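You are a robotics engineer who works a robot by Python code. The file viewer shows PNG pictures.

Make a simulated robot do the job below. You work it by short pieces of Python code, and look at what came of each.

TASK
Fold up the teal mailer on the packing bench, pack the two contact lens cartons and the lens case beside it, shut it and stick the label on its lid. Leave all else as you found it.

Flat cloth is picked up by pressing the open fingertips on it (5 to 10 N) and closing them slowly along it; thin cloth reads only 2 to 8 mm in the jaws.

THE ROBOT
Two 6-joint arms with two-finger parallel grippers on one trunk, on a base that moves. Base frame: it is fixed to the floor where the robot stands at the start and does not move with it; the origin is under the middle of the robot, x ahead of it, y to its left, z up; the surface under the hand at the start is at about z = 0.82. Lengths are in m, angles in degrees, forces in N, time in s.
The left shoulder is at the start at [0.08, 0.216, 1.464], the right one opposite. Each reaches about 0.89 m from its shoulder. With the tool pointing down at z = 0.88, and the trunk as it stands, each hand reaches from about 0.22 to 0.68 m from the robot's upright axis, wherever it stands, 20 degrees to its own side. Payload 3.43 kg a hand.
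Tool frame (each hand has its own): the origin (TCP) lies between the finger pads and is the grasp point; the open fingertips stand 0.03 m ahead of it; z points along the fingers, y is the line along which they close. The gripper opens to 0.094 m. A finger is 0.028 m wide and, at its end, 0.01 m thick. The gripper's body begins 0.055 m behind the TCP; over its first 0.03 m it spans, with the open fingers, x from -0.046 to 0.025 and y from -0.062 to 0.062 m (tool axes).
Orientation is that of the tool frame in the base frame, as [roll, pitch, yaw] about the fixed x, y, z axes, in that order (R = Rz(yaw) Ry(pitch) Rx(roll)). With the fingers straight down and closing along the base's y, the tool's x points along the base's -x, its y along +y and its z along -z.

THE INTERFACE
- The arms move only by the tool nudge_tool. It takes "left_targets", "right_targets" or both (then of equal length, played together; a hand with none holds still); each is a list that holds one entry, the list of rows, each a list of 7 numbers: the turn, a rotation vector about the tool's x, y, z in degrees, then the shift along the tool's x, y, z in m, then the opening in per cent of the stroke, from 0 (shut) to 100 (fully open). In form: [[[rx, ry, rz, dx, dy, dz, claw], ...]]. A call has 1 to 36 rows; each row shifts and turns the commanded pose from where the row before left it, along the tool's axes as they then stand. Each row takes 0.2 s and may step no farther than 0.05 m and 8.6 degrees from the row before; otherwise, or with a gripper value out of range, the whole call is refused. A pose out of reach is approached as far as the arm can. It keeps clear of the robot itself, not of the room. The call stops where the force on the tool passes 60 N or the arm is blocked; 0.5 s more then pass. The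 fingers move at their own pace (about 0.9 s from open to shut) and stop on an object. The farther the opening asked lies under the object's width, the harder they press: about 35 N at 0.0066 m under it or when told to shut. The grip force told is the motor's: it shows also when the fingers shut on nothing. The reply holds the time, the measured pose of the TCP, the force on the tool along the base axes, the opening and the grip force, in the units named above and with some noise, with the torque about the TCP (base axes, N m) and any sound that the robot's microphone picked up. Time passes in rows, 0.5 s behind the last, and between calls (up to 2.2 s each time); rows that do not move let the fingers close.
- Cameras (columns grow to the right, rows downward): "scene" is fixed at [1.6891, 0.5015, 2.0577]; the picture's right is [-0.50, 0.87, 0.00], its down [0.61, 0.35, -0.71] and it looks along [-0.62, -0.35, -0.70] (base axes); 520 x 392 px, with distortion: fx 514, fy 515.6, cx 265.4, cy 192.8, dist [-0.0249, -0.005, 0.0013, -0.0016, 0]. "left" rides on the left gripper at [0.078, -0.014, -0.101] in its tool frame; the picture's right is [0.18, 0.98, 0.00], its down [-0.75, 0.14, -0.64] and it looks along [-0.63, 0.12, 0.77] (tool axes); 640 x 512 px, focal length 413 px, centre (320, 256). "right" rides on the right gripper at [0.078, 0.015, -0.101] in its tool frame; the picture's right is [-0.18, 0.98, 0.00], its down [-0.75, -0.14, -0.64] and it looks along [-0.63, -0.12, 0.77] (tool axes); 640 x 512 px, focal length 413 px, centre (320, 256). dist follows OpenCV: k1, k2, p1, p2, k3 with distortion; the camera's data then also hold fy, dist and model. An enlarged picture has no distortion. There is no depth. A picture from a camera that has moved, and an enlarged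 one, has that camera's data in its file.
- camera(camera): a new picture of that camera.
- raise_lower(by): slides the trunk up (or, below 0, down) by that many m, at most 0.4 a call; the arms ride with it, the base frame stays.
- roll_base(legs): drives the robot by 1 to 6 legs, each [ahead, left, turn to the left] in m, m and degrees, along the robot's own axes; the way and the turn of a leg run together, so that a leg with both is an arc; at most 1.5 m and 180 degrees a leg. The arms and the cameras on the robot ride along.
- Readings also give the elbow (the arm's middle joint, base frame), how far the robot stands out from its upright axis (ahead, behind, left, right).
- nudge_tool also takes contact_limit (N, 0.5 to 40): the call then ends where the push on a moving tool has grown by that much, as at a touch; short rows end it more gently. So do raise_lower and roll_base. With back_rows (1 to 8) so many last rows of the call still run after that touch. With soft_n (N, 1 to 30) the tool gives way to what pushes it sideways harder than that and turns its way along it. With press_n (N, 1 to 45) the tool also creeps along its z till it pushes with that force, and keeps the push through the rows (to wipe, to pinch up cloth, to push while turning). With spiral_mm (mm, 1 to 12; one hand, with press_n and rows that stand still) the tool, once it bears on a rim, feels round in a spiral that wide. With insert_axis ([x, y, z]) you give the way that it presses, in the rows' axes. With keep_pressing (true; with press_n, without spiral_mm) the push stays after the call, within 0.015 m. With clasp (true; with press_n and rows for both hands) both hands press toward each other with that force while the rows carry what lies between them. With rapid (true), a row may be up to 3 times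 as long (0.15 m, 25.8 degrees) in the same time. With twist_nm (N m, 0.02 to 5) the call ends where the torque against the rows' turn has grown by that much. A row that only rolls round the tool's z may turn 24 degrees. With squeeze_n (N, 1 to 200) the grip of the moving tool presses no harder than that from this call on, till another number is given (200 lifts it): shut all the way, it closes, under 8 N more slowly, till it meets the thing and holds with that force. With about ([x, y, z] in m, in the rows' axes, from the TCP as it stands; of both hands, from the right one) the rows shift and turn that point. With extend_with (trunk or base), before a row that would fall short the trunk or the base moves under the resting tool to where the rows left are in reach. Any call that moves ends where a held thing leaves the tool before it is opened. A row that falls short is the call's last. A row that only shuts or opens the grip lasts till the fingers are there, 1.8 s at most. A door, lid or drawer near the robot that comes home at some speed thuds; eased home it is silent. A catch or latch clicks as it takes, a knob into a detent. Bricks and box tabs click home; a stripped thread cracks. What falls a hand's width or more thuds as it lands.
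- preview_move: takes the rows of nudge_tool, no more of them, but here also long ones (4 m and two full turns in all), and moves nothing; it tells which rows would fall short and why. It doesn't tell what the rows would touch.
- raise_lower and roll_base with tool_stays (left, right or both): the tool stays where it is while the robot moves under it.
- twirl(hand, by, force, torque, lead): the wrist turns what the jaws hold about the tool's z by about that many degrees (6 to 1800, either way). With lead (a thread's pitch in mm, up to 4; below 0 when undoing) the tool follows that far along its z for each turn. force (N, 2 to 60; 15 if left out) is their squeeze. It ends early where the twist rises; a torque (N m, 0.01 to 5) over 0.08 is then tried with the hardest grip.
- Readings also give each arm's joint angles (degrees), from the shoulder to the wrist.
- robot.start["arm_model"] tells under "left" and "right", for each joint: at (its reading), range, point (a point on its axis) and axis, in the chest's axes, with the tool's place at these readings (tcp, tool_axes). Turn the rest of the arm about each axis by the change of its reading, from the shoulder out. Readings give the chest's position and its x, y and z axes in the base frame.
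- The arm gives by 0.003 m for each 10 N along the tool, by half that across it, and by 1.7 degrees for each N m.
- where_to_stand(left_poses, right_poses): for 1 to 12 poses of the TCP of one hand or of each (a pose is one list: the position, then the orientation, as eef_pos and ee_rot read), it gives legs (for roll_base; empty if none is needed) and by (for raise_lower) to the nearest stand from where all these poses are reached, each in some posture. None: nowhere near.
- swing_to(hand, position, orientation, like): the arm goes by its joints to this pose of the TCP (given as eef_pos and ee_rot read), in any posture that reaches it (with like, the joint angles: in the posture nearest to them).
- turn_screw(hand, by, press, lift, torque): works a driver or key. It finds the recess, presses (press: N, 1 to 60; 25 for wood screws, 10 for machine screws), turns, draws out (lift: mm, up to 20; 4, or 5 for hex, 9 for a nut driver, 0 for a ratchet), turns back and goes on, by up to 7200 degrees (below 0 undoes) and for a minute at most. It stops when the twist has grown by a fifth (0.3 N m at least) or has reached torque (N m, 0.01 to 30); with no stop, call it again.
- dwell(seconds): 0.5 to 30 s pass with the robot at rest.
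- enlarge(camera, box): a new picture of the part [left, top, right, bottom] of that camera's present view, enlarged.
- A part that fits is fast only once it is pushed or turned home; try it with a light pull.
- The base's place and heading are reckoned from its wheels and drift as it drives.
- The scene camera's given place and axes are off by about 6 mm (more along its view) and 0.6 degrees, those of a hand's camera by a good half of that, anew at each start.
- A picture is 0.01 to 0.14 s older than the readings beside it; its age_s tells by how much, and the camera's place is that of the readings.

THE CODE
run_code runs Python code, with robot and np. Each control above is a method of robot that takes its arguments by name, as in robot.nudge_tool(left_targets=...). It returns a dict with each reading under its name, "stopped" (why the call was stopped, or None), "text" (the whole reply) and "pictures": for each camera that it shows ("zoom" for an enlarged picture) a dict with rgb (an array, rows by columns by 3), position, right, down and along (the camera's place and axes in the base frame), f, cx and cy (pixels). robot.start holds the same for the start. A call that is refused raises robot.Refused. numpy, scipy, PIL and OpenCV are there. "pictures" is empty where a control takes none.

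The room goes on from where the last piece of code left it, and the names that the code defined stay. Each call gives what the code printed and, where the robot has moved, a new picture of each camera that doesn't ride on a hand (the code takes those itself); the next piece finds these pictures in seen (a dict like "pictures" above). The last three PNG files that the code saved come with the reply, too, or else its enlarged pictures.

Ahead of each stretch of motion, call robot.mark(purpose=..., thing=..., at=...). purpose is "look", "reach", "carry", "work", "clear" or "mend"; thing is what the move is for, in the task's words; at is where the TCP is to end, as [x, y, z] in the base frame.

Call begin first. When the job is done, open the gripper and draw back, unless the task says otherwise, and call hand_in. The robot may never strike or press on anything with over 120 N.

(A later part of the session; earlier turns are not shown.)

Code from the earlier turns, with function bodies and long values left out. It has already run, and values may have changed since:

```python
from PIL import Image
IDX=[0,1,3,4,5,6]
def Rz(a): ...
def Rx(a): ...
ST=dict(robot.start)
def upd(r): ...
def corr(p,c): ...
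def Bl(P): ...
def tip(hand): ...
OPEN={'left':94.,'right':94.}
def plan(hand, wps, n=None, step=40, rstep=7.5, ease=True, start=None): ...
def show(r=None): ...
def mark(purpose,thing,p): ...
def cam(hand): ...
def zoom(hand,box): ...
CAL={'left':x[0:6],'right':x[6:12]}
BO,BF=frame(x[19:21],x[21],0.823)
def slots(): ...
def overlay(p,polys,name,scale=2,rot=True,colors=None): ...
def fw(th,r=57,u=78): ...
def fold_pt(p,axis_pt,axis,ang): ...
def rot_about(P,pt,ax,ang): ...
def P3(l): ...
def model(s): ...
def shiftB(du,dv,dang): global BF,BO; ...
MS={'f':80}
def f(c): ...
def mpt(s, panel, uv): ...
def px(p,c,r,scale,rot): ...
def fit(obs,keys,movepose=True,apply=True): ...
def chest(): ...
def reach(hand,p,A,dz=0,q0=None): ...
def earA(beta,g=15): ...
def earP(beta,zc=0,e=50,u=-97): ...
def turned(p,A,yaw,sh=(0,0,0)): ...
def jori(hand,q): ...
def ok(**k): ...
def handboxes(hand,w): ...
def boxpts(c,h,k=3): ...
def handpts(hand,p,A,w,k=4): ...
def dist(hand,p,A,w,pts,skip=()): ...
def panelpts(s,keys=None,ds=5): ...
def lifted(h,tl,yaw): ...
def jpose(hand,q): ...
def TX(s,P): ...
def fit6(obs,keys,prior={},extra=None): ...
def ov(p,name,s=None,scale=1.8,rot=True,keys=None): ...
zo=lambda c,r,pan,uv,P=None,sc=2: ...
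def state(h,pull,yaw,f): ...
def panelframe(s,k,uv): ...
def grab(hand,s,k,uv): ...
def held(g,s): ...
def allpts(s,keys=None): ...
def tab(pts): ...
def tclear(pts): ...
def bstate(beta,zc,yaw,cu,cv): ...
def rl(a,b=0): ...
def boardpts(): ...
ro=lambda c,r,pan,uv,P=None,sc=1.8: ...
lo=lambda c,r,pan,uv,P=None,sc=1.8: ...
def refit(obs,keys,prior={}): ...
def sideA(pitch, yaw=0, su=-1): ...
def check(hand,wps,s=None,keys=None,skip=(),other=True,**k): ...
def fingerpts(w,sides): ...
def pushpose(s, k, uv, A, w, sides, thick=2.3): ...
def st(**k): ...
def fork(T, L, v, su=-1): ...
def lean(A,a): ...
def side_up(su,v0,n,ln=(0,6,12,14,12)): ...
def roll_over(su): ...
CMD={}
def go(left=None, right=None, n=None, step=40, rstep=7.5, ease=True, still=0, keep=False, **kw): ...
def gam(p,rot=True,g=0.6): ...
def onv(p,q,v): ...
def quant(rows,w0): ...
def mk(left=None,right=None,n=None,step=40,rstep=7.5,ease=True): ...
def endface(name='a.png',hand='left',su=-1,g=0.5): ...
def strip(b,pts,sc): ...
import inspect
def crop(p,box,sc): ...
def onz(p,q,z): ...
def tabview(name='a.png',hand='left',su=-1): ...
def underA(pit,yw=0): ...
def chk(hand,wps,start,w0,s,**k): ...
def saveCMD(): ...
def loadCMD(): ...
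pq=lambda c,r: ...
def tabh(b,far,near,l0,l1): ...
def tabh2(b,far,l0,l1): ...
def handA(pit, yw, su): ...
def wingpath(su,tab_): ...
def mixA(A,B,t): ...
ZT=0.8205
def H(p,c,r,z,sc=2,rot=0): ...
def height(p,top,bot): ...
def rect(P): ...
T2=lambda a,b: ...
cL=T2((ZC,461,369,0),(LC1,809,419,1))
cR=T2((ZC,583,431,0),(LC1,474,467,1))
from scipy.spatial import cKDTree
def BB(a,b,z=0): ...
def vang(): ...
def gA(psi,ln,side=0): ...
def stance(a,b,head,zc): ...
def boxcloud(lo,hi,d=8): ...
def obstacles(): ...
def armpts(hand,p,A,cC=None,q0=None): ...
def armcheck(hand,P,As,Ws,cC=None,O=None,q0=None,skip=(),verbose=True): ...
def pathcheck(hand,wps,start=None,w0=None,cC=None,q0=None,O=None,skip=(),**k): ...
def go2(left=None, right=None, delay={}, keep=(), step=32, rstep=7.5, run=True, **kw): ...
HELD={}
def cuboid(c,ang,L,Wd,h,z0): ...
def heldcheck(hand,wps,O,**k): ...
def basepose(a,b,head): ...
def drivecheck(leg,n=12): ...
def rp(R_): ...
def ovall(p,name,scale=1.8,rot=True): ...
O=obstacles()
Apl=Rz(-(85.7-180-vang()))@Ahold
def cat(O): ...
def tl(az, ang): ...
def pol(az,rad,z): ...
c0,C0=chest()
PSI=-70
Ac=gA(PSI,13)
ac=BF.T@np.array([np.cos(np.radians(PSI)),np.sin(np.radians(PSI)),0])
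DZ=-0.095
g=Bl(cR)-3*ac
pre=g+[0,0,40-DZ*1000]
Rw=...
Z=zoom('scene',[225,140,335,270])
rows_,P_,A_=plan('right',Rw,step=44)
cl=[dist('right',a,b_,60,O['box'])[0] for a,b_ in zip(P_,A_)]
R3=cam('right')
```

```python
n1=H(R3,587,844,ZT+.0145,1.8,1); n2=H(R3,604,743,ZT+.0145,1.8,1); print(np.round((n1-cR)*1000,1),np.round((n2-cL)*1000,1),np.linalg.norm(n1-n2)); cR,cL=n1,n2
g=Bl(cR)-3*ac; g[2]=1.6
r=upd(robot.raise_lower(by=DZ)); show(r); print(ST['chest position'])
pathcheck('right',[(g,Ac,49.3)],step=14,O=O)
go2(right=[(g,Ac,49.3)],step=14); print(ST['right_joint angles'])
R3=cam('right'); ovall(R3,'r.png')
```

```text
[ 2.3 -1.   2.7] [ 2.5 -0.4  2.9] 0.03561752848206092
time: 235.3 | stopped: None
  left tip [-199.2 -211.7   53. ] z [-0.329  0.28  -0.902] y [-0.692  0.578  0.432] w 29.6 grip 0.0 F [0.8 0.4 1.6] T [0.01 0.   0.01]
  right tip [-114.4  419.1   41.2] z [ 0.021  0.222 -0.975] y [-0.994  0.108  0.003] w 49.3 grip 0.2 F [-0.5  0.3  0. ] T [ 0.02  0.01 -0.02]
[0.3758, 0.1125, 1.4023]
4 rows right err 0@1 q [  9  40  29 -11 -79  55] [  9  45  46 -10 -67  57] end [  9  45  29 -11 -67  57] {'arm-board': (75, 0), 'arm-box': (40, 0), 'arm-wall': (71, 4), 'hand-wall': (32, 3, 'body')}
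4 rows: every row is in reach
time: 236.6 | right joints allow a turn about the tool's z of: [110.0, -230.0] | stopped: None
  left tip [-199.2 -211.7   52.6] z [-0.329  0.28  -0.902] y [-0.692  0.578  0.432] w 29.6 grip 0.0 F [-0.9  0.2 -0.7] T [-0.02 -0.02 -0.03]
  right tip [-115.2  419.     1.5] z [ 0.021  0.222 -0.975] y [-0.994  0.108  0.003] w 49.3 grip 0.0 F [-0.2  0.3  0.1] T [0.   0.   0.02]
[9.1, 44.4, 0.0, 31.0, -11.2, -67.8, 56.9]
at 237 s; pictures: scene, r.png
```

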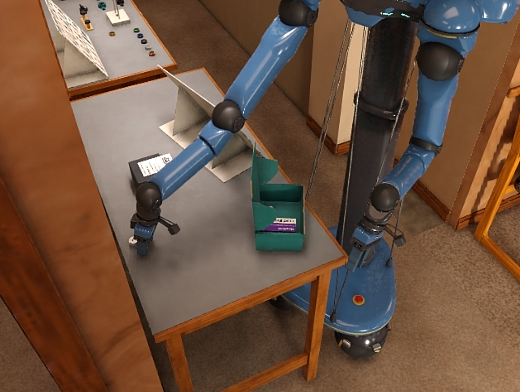

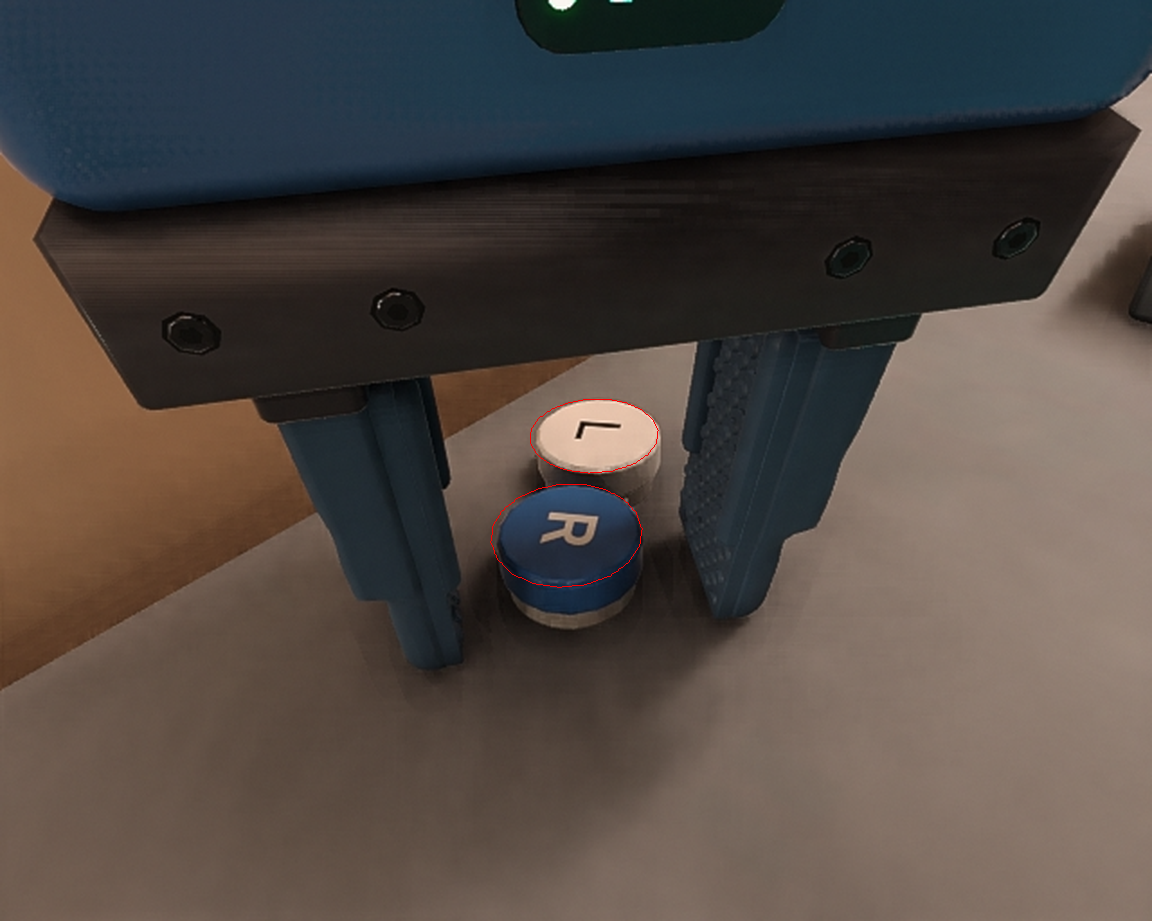

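```python
r=upd(robot.nudge_tool(right_targets=[[[0,0,0,0,0,0,20/.94]]],squeeze_n=15)); OPEN['right']=20; show(r)
p,A=tip('right'); Ahold=A; cc=Bl((cL+cR)/2); HELD['right']=(cuboid(cc,np.degrees(np.arctan2(*(cL-cR)[1::-1]))-vang()+90,68,31.5,14.5,-2.5)-p)@A; zhold=p[2]+2.5
Apl=Rz(-(PSI-vang()))@Ahold
mark('carry','lens case',(46,-12,5))
r=upd(robot.raise_lower(by=-DZ)); show(r)
Rw=[(pol(-20,540,235),tl(-20,9)@mixA(Apl,Ahold,.85),20),(pol(-40,410,335),tl(-40,27)@mixA(Apl,Ahold,.4),20),(pol(-68,325,295),tl(-68,27)@Apl,20),((28,-52,180),tl(-66,10)@Apl,20),((43,-24,105),Apl,20),((46,-12,50),Apl,20),((46,-12,30),Apl,20)]
pathcheck('right',Rw,step=44,O=O); heldcheck('right',Rw,cat(O),step=44)
rows_,P_,A_=plan('right',Rw,step=44); print([dist('right',a,b_,32,O['box'])[0] for a,b_ in zip(P_,A_)]); go2(right=Rw,step=44,run=False)
R3=cam('right'); Image.fromarray(gam(R3,g=0.8)).save('r.png')
```

```text
time: 239.0 | right joints allow a turn about the tool's z of: [110.0, -230.0] | stopped: None
  left tip [-199.  -212.2   52.7] z [-0.329  0.28  -0.902] y [-0.692  0.578  0.432] w 29.6 grip 0.1 F [-0.1 -0.4  0.3] T [-0.02  0.01 -0.03]
  right tip [-115.9  419.6    1.6] z [ 0.03   0.225 -0.974] y [-0.993  0.118 -0.003] w 29.6 grip 13.2 F [ 0.6 -0.5  3.4] T [ 0.03 -0.01  0.  ]
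time: 240.7 | stopped: None
  left tip [-199.2 -212.4  147. ] z [-0.328  0.279 -0.903] y [-0.693  0.578  0.431] w 29.6 grip 0.1 F [-0.1 -0.5  0.1] T [-0.   -0.01  0.03]
  right tip [-116.5  420.3   95.3] z [ 0.032  0.223 -0.974] y [-0.993  0.119 -0.005] w 29.6 grip 13.1 F [ 1.3 -0.3 -0.4] T [-0.01 -0.02  0.01]
24 rows right err 0@16 q [ -54  -15   26  -22 -114   56] [  9  47 142 -11 -66 104] end [-42 -14 101 -13 -89  99] {'arm-box': (59, 5), 'hand-box': (17, 23, 'body'), 'arm-wall': (69, 0), 'hand-wall': (33, 0, 'body')}
held [27, 34, 52, 71, 92, 116, 142, 161, 129, 96, 68, 49, 42, 33, 54, 79, 91, 89, 81, 53, 39, 30, 26, 24, 24]
[204, 193, 171, 150, 132, 113, 96, 90, 98, 96, 68, 45, 42, 57, 90, 121, 134, 133, 104, 77, 61, 45, 25, 17, 20]
24 rows: every row is in reach
at 241 s; pictures: scene, r.png
```

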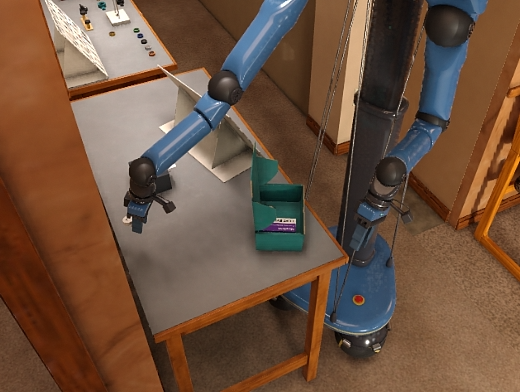

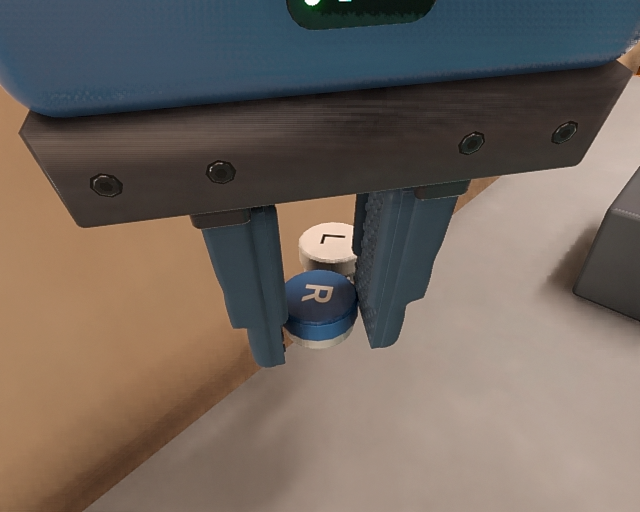

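```python
go2(right=Rw,step=44)
R3=cam('right'); ovall(R3,'r.png'); print(zhold)
```

```text
24 rows: every row is in reach
time: 246.2 | right joints allow a turn about the tool's z of: [70.0, -270.0] | stopped: None
  left tip [-198.8 -212.3  147.4] z [-0.329  0.281 -0.902] y [-0.694  0.576  0.432] w 29.6 grip 0.0 F [-0.9  0.4 -0.2] T [-0.01  0.   -0.01]
  right tip [ 48.4 -12.6  28. ] z [ 0.001  0.228 -0.974] y [-1.    -0.002 -0.002] w 29.6 grip 12.8 F [-0.2 -0.2 -0.1] T [ 0.01 -0.   -0.02]
4.080898995475422
at 246 s; pictures: scene, r.png
```

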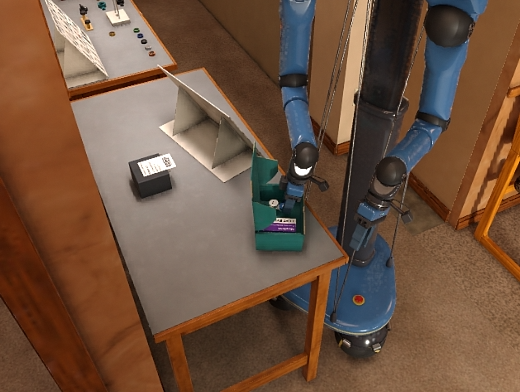

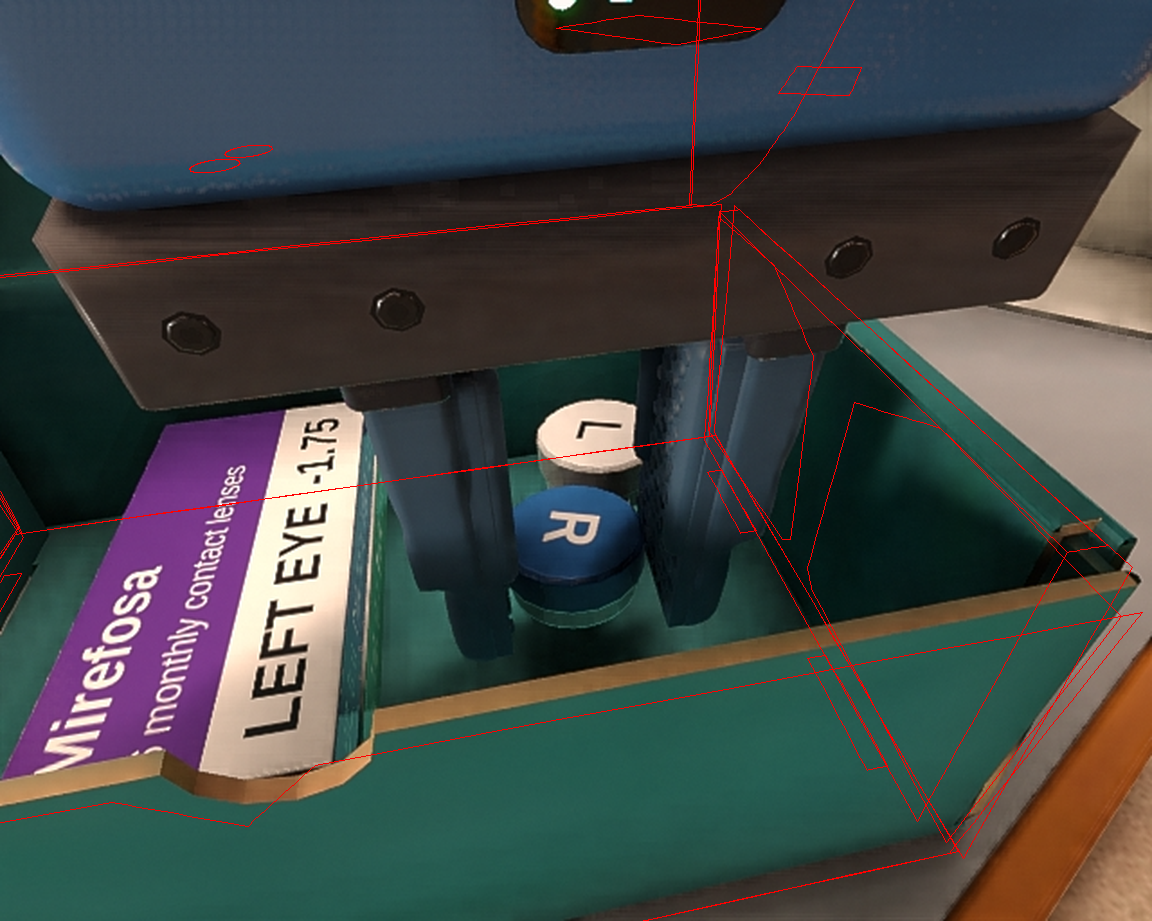

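```python
go2(right=[((47,-12,4.4),Apl,20)],step=14)
r=upd(robot.nudge_tool(right_targets=[[[0,0,0,0,0,0,42/.94]]],squeeze_n=200)); OPEN['right']=42; show(r)
R3=cam('right'); ov(R3,'r.png'); L3=cam('left'); ov(L3,'l.png'); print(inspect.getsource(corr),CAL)
```

```text
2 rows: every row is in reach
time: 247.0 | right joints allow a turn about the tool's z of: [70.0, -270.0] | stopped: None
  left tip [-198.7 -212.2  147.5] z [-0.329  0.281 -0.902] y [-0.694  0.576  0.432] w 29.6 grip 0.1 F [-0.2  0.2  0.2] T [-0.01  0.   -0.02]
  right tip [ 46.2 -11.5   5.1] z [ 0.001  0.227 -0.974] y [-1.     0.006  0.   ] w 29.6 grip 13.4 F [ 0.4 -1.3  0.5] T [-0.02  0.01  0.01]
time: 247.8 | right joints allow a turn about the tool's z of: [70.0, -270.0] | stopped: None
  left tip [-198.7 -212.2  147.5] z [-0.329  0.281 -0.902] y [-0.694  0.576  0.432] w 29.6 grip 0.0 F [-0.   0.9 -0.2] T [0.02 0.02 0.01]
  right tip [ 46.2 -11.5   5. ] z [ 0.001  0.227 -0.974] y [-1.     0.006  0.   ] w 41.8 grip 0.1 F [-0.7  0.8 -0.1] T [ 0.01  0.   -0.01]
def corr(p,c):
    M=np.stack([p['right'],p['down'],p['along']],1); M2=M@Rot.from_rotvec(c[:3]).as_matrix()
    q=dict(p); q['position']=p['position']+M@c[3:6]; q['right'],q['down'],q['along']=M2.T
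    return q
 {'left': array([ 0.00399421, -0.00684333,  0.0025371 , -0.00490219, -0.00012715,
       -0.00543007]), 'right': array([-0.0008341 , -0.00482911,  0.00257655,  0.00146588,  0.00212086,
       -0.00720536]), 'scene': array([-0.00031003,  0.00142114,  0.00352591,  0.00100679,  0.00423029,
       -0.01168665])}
at 248 s; pictures: scene, r.png, l.png
```

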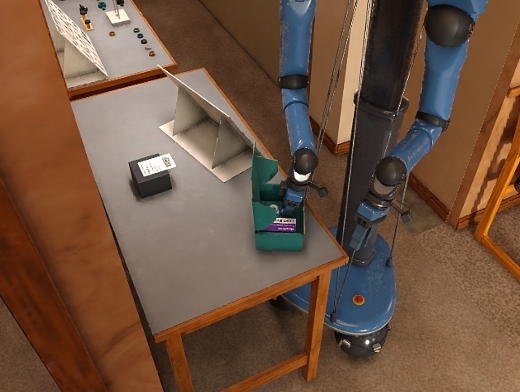

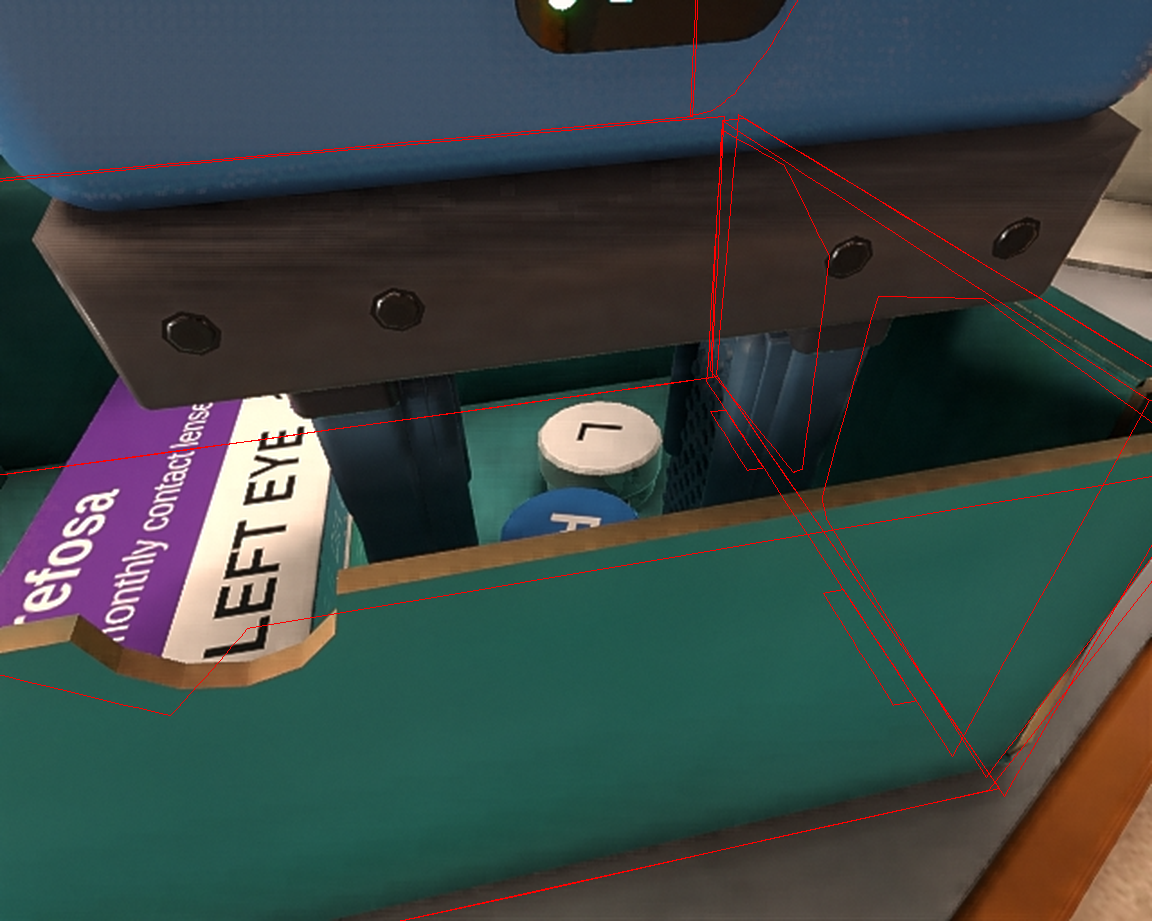

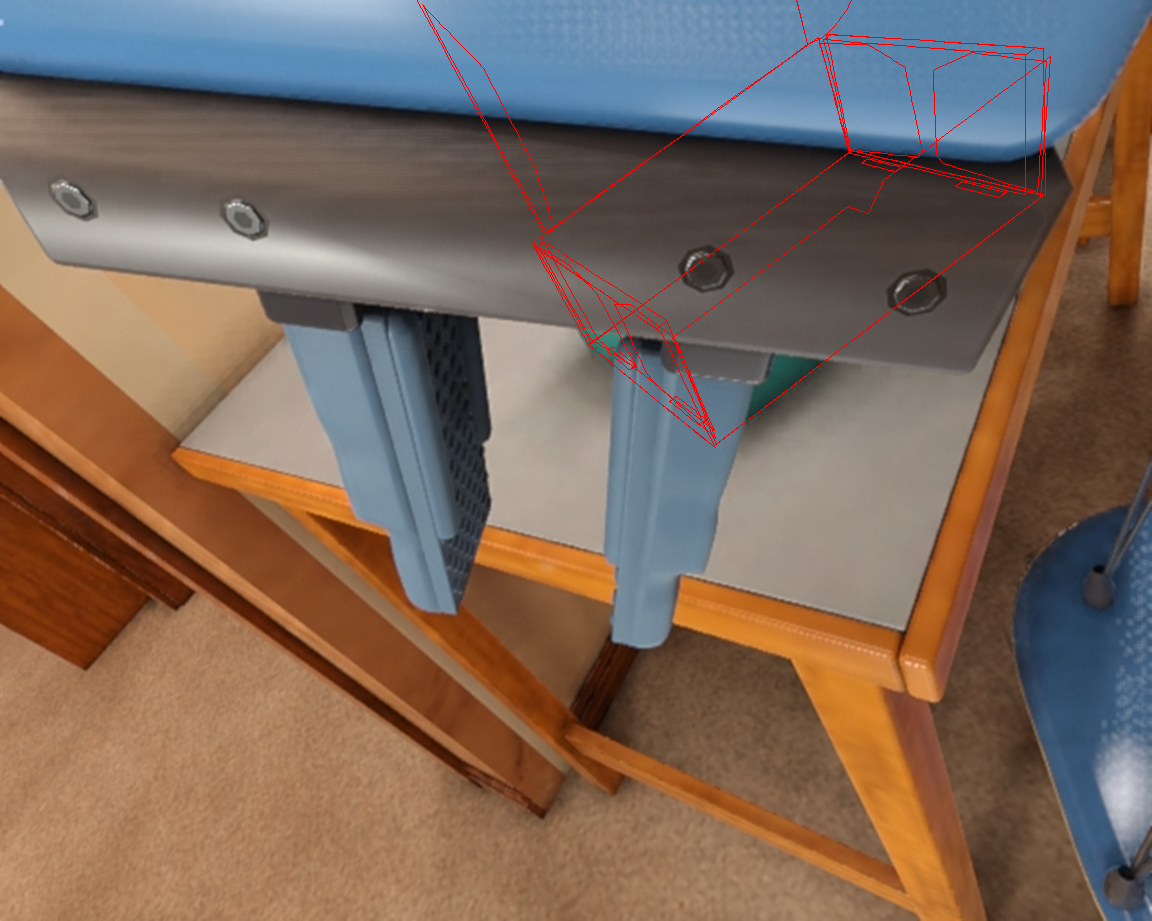

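```python
show()
```

```text
  left tip [-198.7 -212.2  147.5] z [-0.329  0.281 -0.902] y [-0.694  0.576  0.432] w 29.6 grip 0.0 F [-0.   0.9 -0.2] T [0.02 0.02 0.01]
  right tip [ 46.2 -11.5   5. ] z [ 0.001  0.227 -0.974] y [-1.     0.006  0.   ] w 41.8 grip 0.1 F [-0.7  0.8 -0.1] T [ 0.01  0.   -0.01]
at 248 s; pictures: none, as the robot has not moved
```

```python
Z=zoom('scene',[225,140,335,270]); ov(Z,'z.png',scale=2,rot=False)
L3=cam('left'); ov(L3,'l.png'); R3=cam('right'); ov(R3,'r.png')
```

```text
at 248 s; pictures: z.png, l.png, r.png
```

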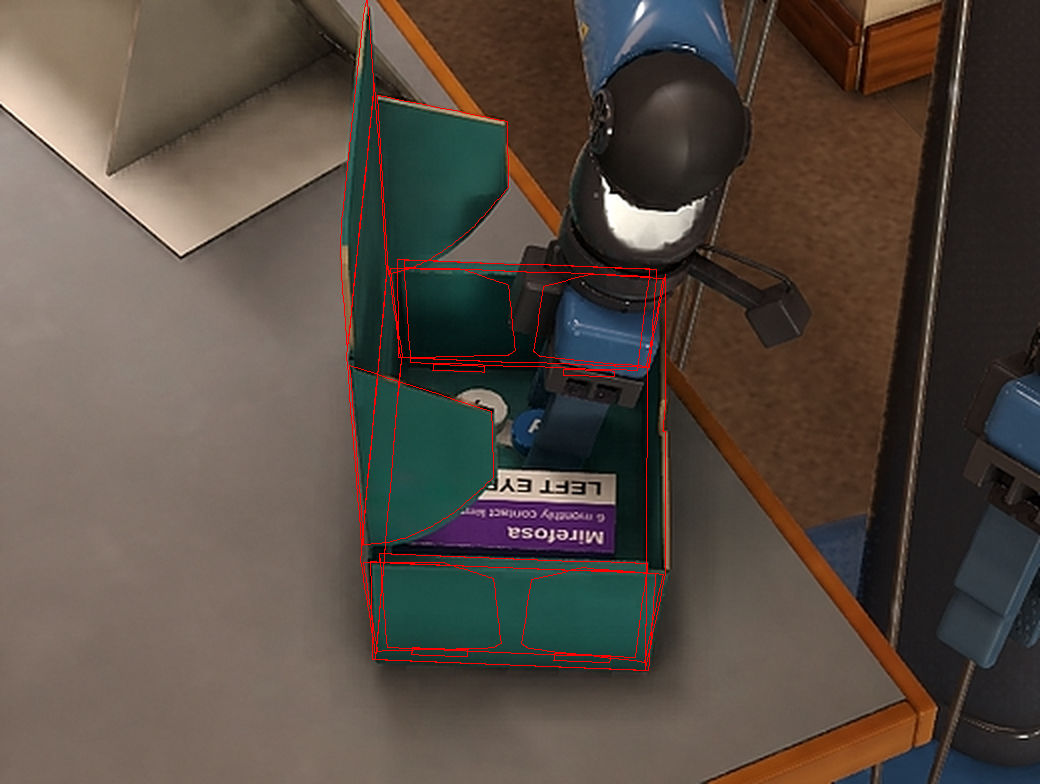

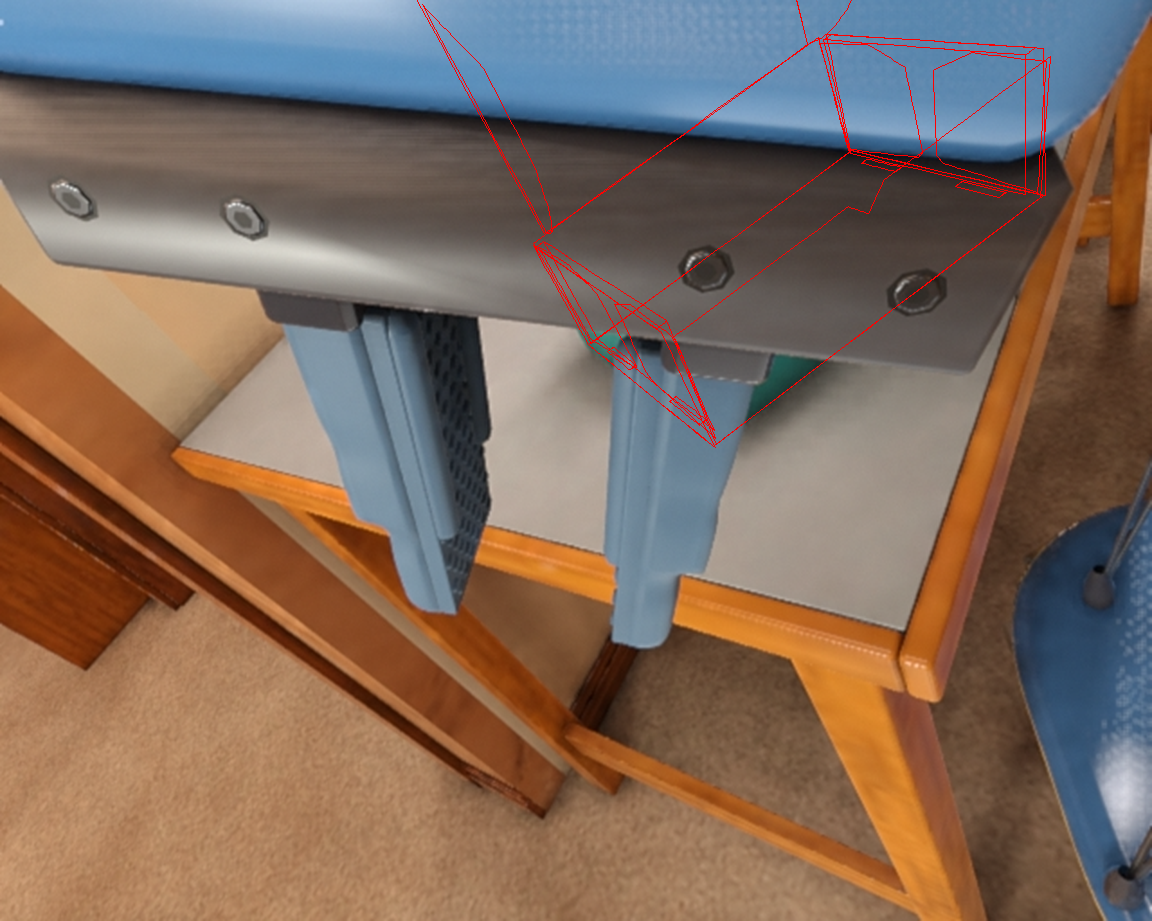

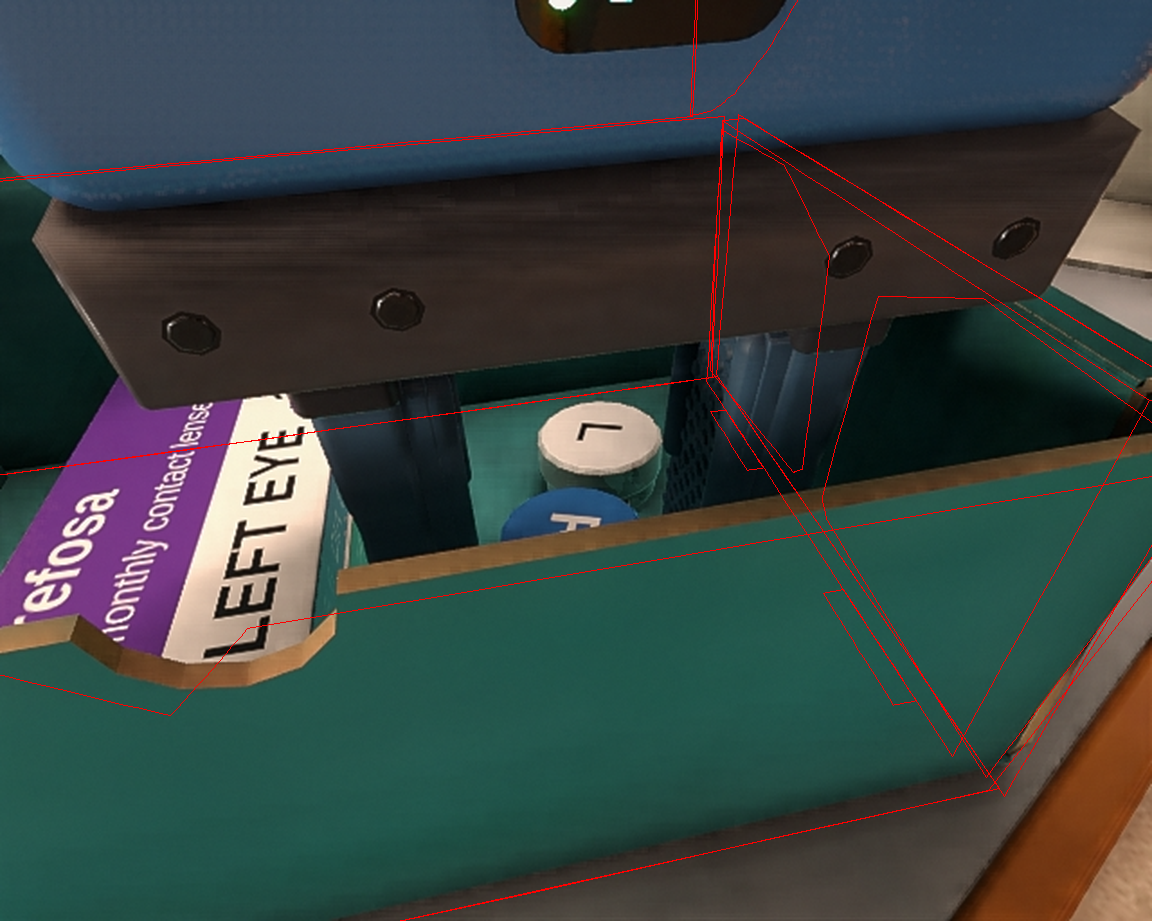

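```python
BO0,BF0,MS0=BO.copy(),BF.copy(),dict(MS)
gam(R3,'g.png') if 0 else None
for nm,(c,r),z in [('notchR outer top',(337,594),74),('notchL outer top',(76,643),74),('wall top right',(1150,456),74),('wall top left',(0,652),74),('bottom corner',(1005,765),-2),('bottom edge',(400,908),-2),('base back edge',(600,391),0),('base back edge',(480,406),0)]:
    print(nm,np.round(H(R3,c,r,z,1.8,1),1))
```

```text
notchR outer top [-51.3  57.   74. ]
notchL outer top [-79.8  41.6  74. ]
wall top right [ 59.7 113.2  74. ]
wall top left [-88.3  38.1  74. ]
bottom corner [-0.5 -2.  -2. ]
bottom edge [ 1.7 -0.9 -2. ]
base back edge [ 1.  -1.4  0. ]
base back edge [ 1.3 -1.3  0. ]
at 248 s; pictures: none, as the robot has not moved
```

```python
for nm,(c,r),z in [('notchR outer top',(337,594),74),('notchL outer top',(76,643),74),('wall top right',(1150,456),74),('wall top left',(0,652),74),('notchR inner top',(337,570),74),('bottom corner',(1005,765),-2),('bottom edge',(400,908),-2),('base back edge',(600,391),0),('base back edge',(480,406),0),('ridge inner',(1010,322),76),('ridge inner',(1135,385),76),('ridge outer',(1045,288),76),('ridge outer',(1150,345),76)]:
    print(nm,np.round(onz(R3,px(R3,c,r,1.8,1),z),1))
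Image.fromarray(gam(R3)).resize((1280,1024),Image.LANCZOS).save('g.png')
Q=zoom('right',[0,230,160,390]); Image.fromarray(gam(Q)).resize((960,960),Image.LANCZOS).save('q.png'); print(Q['rgb'].shape)
```

```text
notchR outer top [ 17.2 -73.2  74. ]
notchL outer top [ -3.8 -73.9  74. ]
wall top right [ 97.9 -72.6  74. ]
wall top left [ -9.8 -73.5  74. ]
notchR inner top [ 17.  -70.2  74. ]
bottom corner [113.4 -64.5  -2. ]
bottom edge [  9.1 -66.1  -2. ]
base back edge [70.9 70.5  0. ]
base back edge [33.9 71.2  0. ]
ridge inner [100.3 -46.5  76. ]
ridge inner [103.5 -63.3  76. ]
ridge outer [111.1 -38.8  76. ]
ridge outer [112. -56.  76.]
(512, 640, 3)
at 248 s; pictures: g.png, q.png
```

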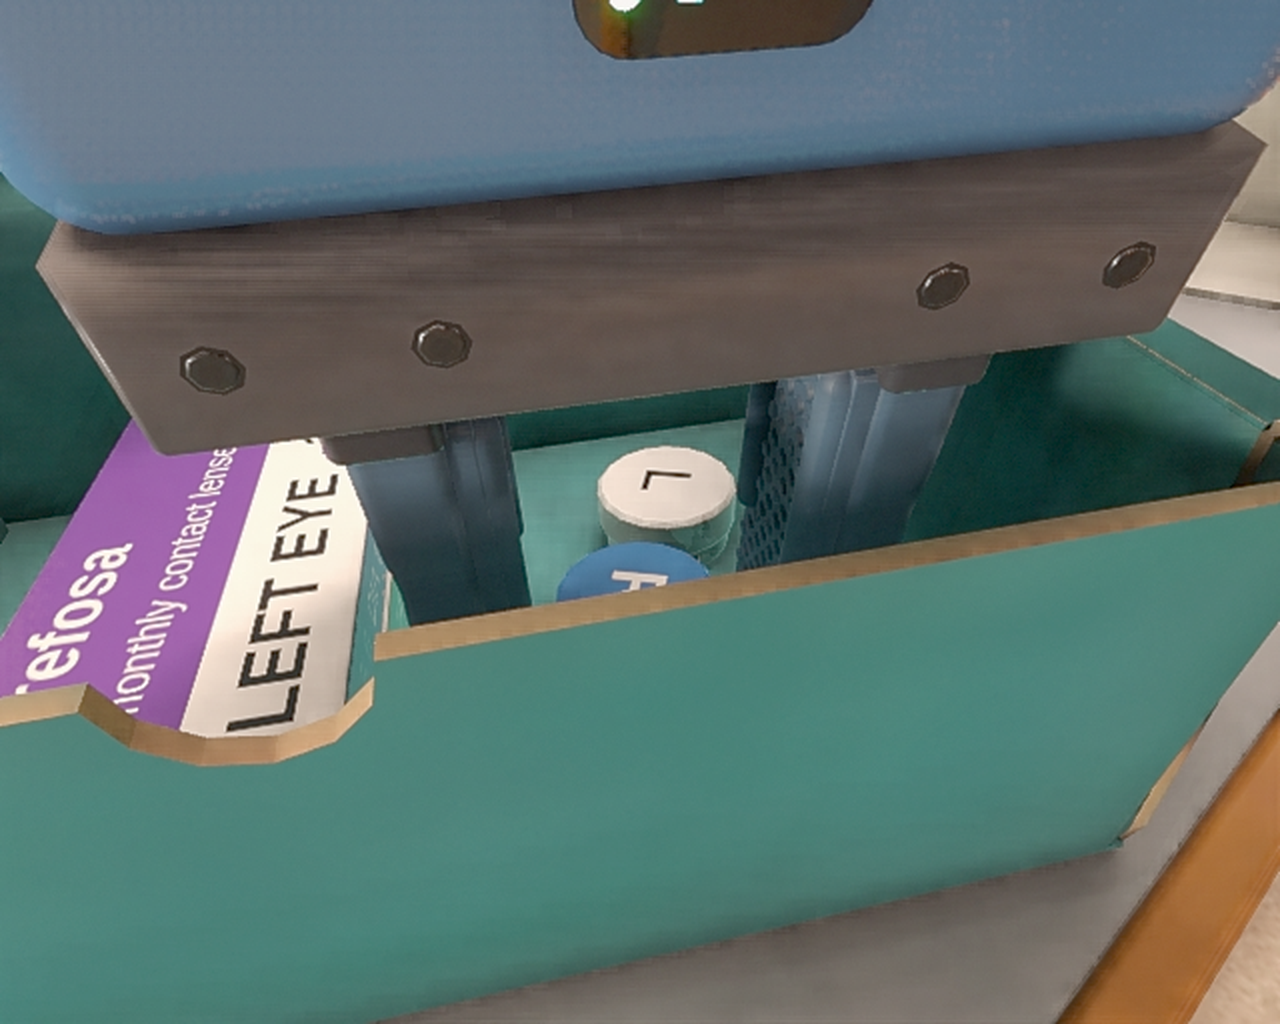

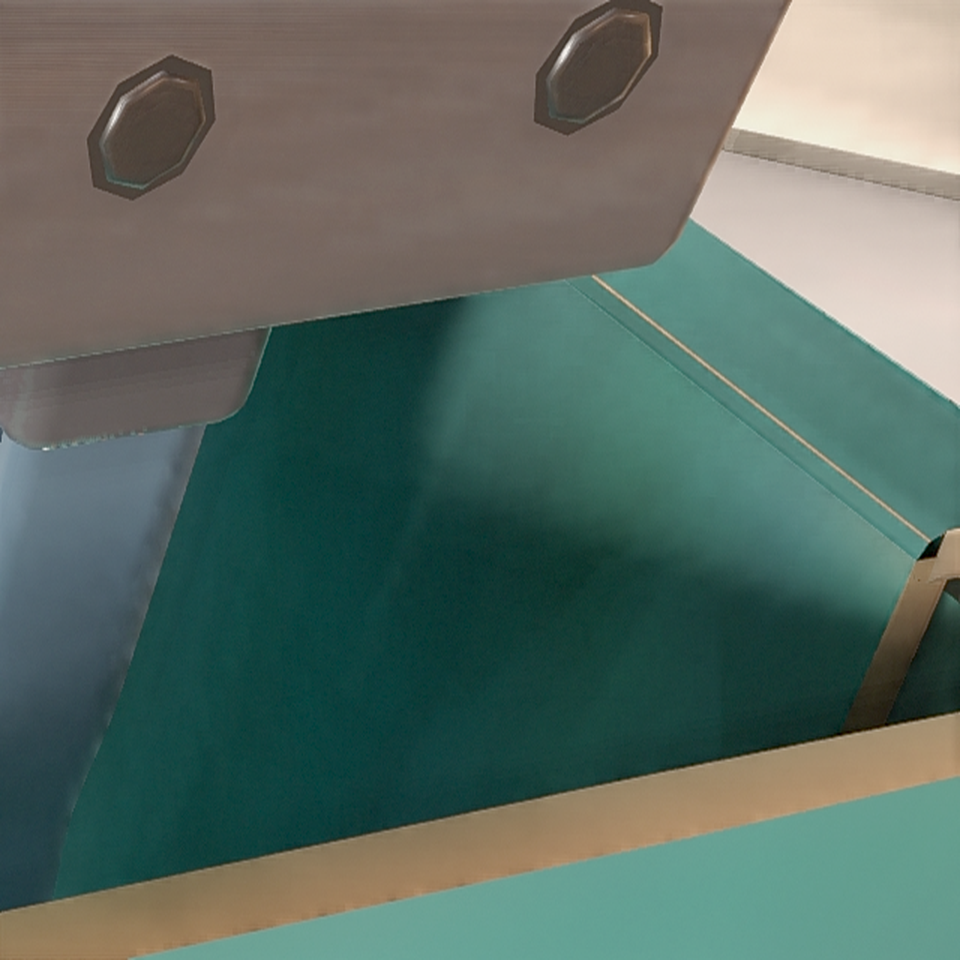

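```python
shiftB(3.5,3,0.5)
show()
AH=handA(66,0,1); print(np.round(AH,2))
AW=lambda b:Rx(b)@handA(90,0,-1)
print(np.round(AW(0),2))
pR,AR=tip('right')
hold=np.array([102.5+14*np.sin(np.radians(66)),-26,76+ (14*np.cos(np.radians(66))-7*np.tan(np.radians(24)))*-1])
print('hold contact',hold)
wR=[(pR-AR[:,2]*50,AR),(pR-AR[:,2]*95+[8,0,0],mixA(AR,AH,0.08)),((90,-40,108),mixA(AR,AH,0.55)),((117,-28,98),AH),(hold+[0,0,12],AH)]
qR=pathcheck('right',wR,step=32); check('right',wR,step=32)
print(np.round(ST['right_joint angles']),np.round(ST['left_joint angles']),IDX)
cr=mpt(MS,'lid',(0,279,-1.15)); ft=mpt(MS,'flap',(0,347,-1.15)); print(cr,ft)
U=20
pL,AL=tip('left')
wL=[((-150,-130,250),mixA(AL,AW(0),0.35)),((-50,10,305),mixA(AL,AW(0),0.85)),((U,ft[1],296),AW(-2))]
qL=pathcheck('left',wL,step=32); check('left',wL,step=32)
go2(left=wL,right=wR,run=False)
```

```text
left tip [-204.1 -213.5  147.5] z [-0.326  0.283 -0.902] y [-0.689  0.582  0.432] w 29.6 grip 0.0 F [ 0.   0.9 -0.2] T [0.02 0.02 0.01]
  right tip [ 42.6 -14.8   5. ] z [ 0.003  0.227 -0.974] y [-1.     0.015  0.   ] w 41.8 grip 0.1 F [-0.7  0.8 -0.1] T [ 0.01  0.   -0.01]
[[ 0.91  0.   -0.41]
 [ 0.   -1.    0.  ]
 [-0.41 -0.   -0.91]]
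[[-1. -0.  0.]
 [-0.  1.  0.]
 [-0. -0. -1.]]
hold contact [115.28963641 -26.          73.42228779]
16 rows right err 0@11 q [-54 -44  96 -16 -98  -6] [-30 -14 128   2 -58 100] end [-30 -43 124   2 -58  -6] {'arm-box': (56, 0), 'hand-box': (2, 0, 'finger')}
right box [(2, 'finger'), (17, 'finger'), (23, 'finger'), (25, 'finger'), (26, 'finger'), (24, 'finger'), (24, 'finger'), (25, 'finger'), (22, 'finger'), (20, 'finger'), (18, 'finger'), (16, 'finger'), (15, 'finger'), (15, 'finger'), (14, 'finger'), (12, 'finger'), (12, 'finger')]
   board 118 bench 4 other hand (146, 'cam')
[-42. -14.   0.  96. -13. -85. 100.] [  4. -23.   0. 126.   4. -78. -99.] [0, 1, 3, 4, 5, 6]
[  0.          81.42354034 209.59063152] [2.57940945e-14 8.37967061e+01 2.77549208e+02]
15 rows left err 53@13 q [ -51  -22  101   -2 -115 -100] [  4  23 135   5 -78 -94] end [ -51   23  101    0 -115  -94] {'hand-box': (22, 14, 'finger')}
left box [(171, 'finger'), (169, 'finger'), (169, 'finger'), (172, 'finger'), (163, 'finger'), (148, 'finger'), (134, 'finger'), (124, 'finger'), (119, 'finger'), (99, 'finger'), (77, 'finger'), (57, 'finger'), (39, 'finger'), (26, 'finger'), (22, 'finger'), (23, 'finger')]
   board 194 bench 139 other hand (44, 'finger')
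16 rows: left hand would fall short: row 7, 8, 9, 10, 11, 12, 13, 14 (row 7: joint 5 at its end (1 is at the shoulder); short by 0.027 m and 4.0 degrees; no clear posture reaches the last pose from here; it does with the tool turned by [-27.0, -14.0, 0.0] degrees about the base axes; with extend_with the robot looks for a place from which the rows are in reach)
right hand would fall short: row 12, 13, 14, 15 (row 12: the arm would meet the robot's body; short by 0.007 m and 7.0 degrees; another posture of the arm reaches the last pose; with extend_with the robot looks for a place from which the rows are in reach)
at 248 s; pictures: scene
```

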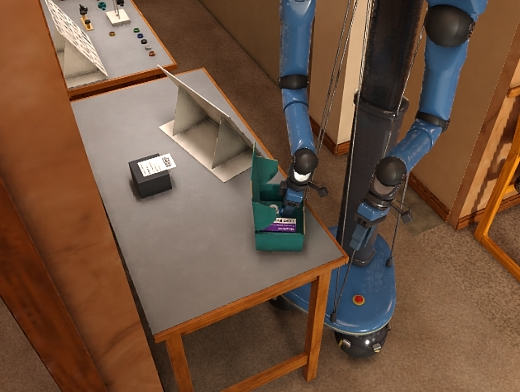

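```python
def holdp(p,v): return np.array([102.5+14*np.sin(np.radians(p)),v,76-14*np.cos(np.radians(p))+7*np.tan(np.radians(90-p))])
def pv(hand,wps,**k):
    rows=plan(hand,wps,start=CMD.get(hand),**k)[0]
    return robot.preview_move(**{hand+'_targets':[rows[:36]]})['text'][:330]
for p,v in [(70,-26),(72,-35),(68,-10),(75,-30),(60,-20)]:
    AH=handA(p,0,1); hold=holdp(p,v)
    wR=[(pR-AR[:,2]*50,AR),(pR-AR[:,2]*95+[8,0,0],mixA(AR,AH,0.08)),((90,-40,108),mixA(AR,AH,0.55)),(hold+[2,0,24],AH),(hold-[0,0,12],AH)]
    print(p,v,pv('right',wR,step=32))
c,C=chest(); print(Bl(c), ST.keys())
print([k for k in robot.start['text'].split('\n') if 'stands' in k])
```

```text
70 -26 every row is in reach
72 -35 every row is in reach
68 -10 every row is in reach
75 -30 every row is in reach
60 -20 right hand would fall short: row 11, 12, 13, 14, 15, 16, 17 (row 11: the arm would meet the robot's body; short by 0.006 m and 5.0 degrees; another posture of the arm reaches the last pose; with extend_with the robot looks for a place from which the rows are in reach)
[ 243.82421102 -256.41368988  674.4       ] dict_keys(['stopped', 'text', 'time', 'left_eef_pos', 'left_ee_rot', 'left_wrist_force', 'left_ft_torque', 'left_width', 'left_finger_force', 'left_joint angles', 'left_elbow', 'right_eef_pos', 'right_ee_rot', 'right_wrist_force', 'right_ft_torque', 'right_width', 'right_finger_force', 'right_joint angles', 'right_elbow', 'trunk travel left (down, up)', 'robot x, y, heading', 'stands out', 'chest position', 'chest axes', 'pictures', 'arm_model', 'cut short', 'taken', "left joints allow a turn about the tool's z of", "right joints allow a turn about the tool's z of", 'left_mean force', 'left_still pressing with', 'right_mean force', 'left hand out of reach, approached as far as the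 arm can', 'right_still pressing with', 'stopped in row 16 (left hand)', 'heard'])
['stands out: [0.516, 0.332, 0.307, 0.311]']
at 248 s; pictures: scene
```

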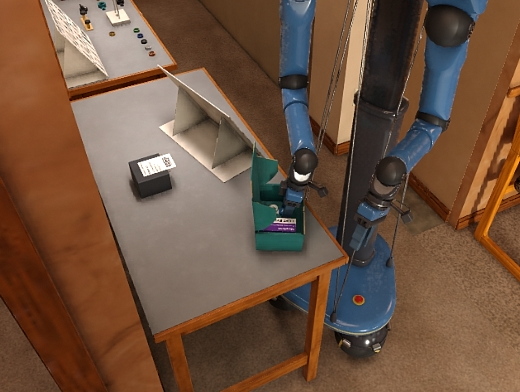

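```python
U=15
def lidst(al,ph,b=None):
    b=MS['b'] if b is None else b
    wl=np.interp(al,[15,32],[MS['wl'],89.3]); wr=np.interp(al,[15,32],[MS['wr'],89.3])
    return st(b=b,lid=al+90-b,flap=ph,wl=wl,wr=wr)
def crease(s,t=0): return mpt(s,'lid',(U,279,t))
def fr_pose(s,be,w,r,ang,gap=0):
    # front finger's inner tip corner at radius r on the line 'ang' (from upright) through the crease, gap to the inner side
    a=np.radians(ang); d=np.array([0,-np.sin(a),np.cos(a)]); n=np.array([0,-np.cos(a),-np.sin(a)]); A=AW(be)
    return (crease(s)+r*d+gap*n+A[:,1]*w/2,A,w)
s0=lidst(-2,0)
pre=fr_pose(s0,26,42,56,-2,7); ins=fr_pose(s0,26,42,8,-2,2)
print(pre[0],ins[0])
wL=[((-150,-130,215),mixA(AL,AW(26),0.35),36),((-45,20,280),mixA(AL,AW(26),0.85),42),(pre[0]+[0,-3,8],pre[1],42)]
qL=pathcheck('left',wL,step=32); check('left',wL,step=32); print(pv('left',wL,step=32))
print(pv('left',wL+[ins],step=32))
AH=handA(70,0,1); hold=holdp(70,-28)
HP=handpts('right',hold,AH,42,8)
for al,ph in [(-2,0),(-2,90),(10,70),(15,75),(20,80),(25,84),(30,88),(40,93),(50,97),(62,99),(70,92),(80,85),(90,81)]:
    s=lidst(al,ph); print(al,ph,'holder',dist('right',hold,AH,42,allpts(s,['lid','flap'])),dist('right',hold,AH,42,allpts(s,['wr'])),'flap tip',np.round(mpt(s,'flap',(0,347,-2.3))[1:],1))
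```

```text
[ 15.          94.10755188 275.04674281] [ 15.          97.42933018 226.90148563]
14 rows left err 0@7 q [ -49  -22  117    3 -105 -100] [  4  11 134   5 -78 -95] end [ -49   11  117    3 -102  -95] {'hand-box': (10, 14, 'finger')}
left box [(171, 'finger'), (165, 'finger'), (155, 'finger'), (150, 'finger'), (139, 'finger'), (118, 'finger'), (103, 'finger'), (96, 'finger'), (95, 'finger'), (71, 'finger'), (48, 'finger'), (28, 'finger'), (16, 'finger'), (21, 'finger'), (10, 'finger')]
   board 196 bench 139 other hand (28, 'finger')
every row is in reach
every row is in reach
-2 0 holder (50, 'body') (15, 'body') flap tip [ 84.9 277.5]
-2 90 holder (32, 'wrist') (15, 'body') flap tip [ 12.4 214.3]
10 70 holder (27, 'box') (6, 'box') flap tip [-14.3 221.7]
15 75 holder (20, 'box') (7, 'finger') flap tip [-27.2 207.4]
20 80 holder (16, 'box') (7, 'finger') flap tip [-37.8 192.1]
25 84 holder (12, 'box') (6, 'finger') flap tip [-46.3 177.1]
30 88 holder (10, 'box') (6, 'finger') flap tip [-52.8 161.8]
40 93 holder (6, 'box') (5, 'finger') flap tip [-62.2 133.6]
50 97 holder (11, 'box') (5, 'finger') flap tip [-66.4 105.9]
62 99 holder (13, 'finger') (5, 'finger') flap tip [-67.5  74.8]
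70 92 holder (11, 'finger') (5, 'finger') flap tip [-74.   57.3]
80 85 holder (7, 'finger') (5, 'finger') flap tip [-76.7  33.5]
90 81 holder (6, 'finger') (7, 'finger') flap tip [-71.8   8.4]
at 248 s; pictures: scene
```

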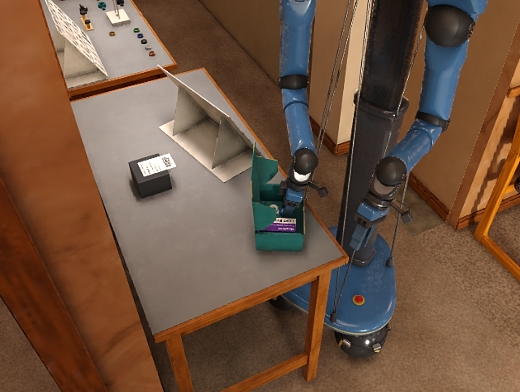

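```python
AH=handA(69,0,1); hold=holdp(69,-28)
wR=[(pR-AR[:,2]*50,AR),(pR-AR[:,2]*95+[8,0,0],mixA(AR,AH,0.08)),((88,-40,108),mixA(AR,AH,0.55)),(hold+[2,0,24],AH),(hold+[0,0,11],AH)]
def sync(wL,wR,dl=0,dr=0,step=32):
    _,PL,AL_=plan('left',wL,step=step,start=CMD.get('left')); _,PR,AR_=plan('right',wR,step=step,start=CMD.get('right')); out=[]
    for i in range(max(len(PL)+dl,len(PR)+dr)):
        a=int(np.clip(i-dl,0,len(PL)-1)); b=int(np.clip(i-dr,0,len(PR)-1))
        q,e,(s_,e_,w_)=armpts('right',PR[b],AR_[b]); hp=handpts('left',PL[a],AL_[a],45,6)
        d2=cKDTree(hp).query(np.linspace(e_,w_,20))[0].min()-44
        out.append((dist('right',PR[b],AR_[b],42,hp)[0],round(d2)))
    print(out)
sync(wL,wR,dl=3)
check('right',wR,step=32)
mark('reach','tuck flap of the teal mailer',wL[-1][0])
r=go2(left=wL,right=wR,delay={'left':3})
if r:
    L3=cam('left'); ov(L3,'l.png'); R3=cam('right'); ov(R3,'r.png')
```

```text
[(159, 182), (158, 179), (151, 175), (146, 175), (153, 173), (151, 167), (150, 163), (142, 160), (134, 157), (132, 154), (130, 153), (131, 152), (135, 151), (140, 148), (139, 141), (127, 131), (114, 121), (107, 117)]
right box [(2, 'finger'), (17, 'finger'), (23, 'finger'), (25, 'finger'), (26, 'finger'), (25, 'finger'), (25, 'finger'), (25, 'finger'), (22, 'finger'), (19, 'finger'), (17, 'finger'), (14, 'finger'), (13, 'finger'), (12, 'finger'), (12, 'finger'), (11, 'finger'), (11, 'finger')]
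   board 123 bench 4 other hand (146, 'cam')
17 rows: every row is in reach
time: 251.7 | left joints allow a turn about the tool's z of: [70.0, -260.0] | right joints allow a turn about the tool's z of: [170.0, -170.0] | stopped: None
  left tip [ 16.3  91.3 282.9] z [-0.001  0.438 -0.899] y [0.006 0.899 0.438] w 41.7 grip 0.1 F [0.1 0.7 0.5] T [ 0.01  0.02 -0.01]
  right tip [115.2 -28.   85.1] z [-0.353 -0.    -0.935] y [-0.008 -1.     0.003] w 41.8 grip 0.0 F [ 0.  -0.1 -1. ] T [ 0.01 -0.07 -0.01]
at 252 s; pictures: scene, l.png, r.png
```

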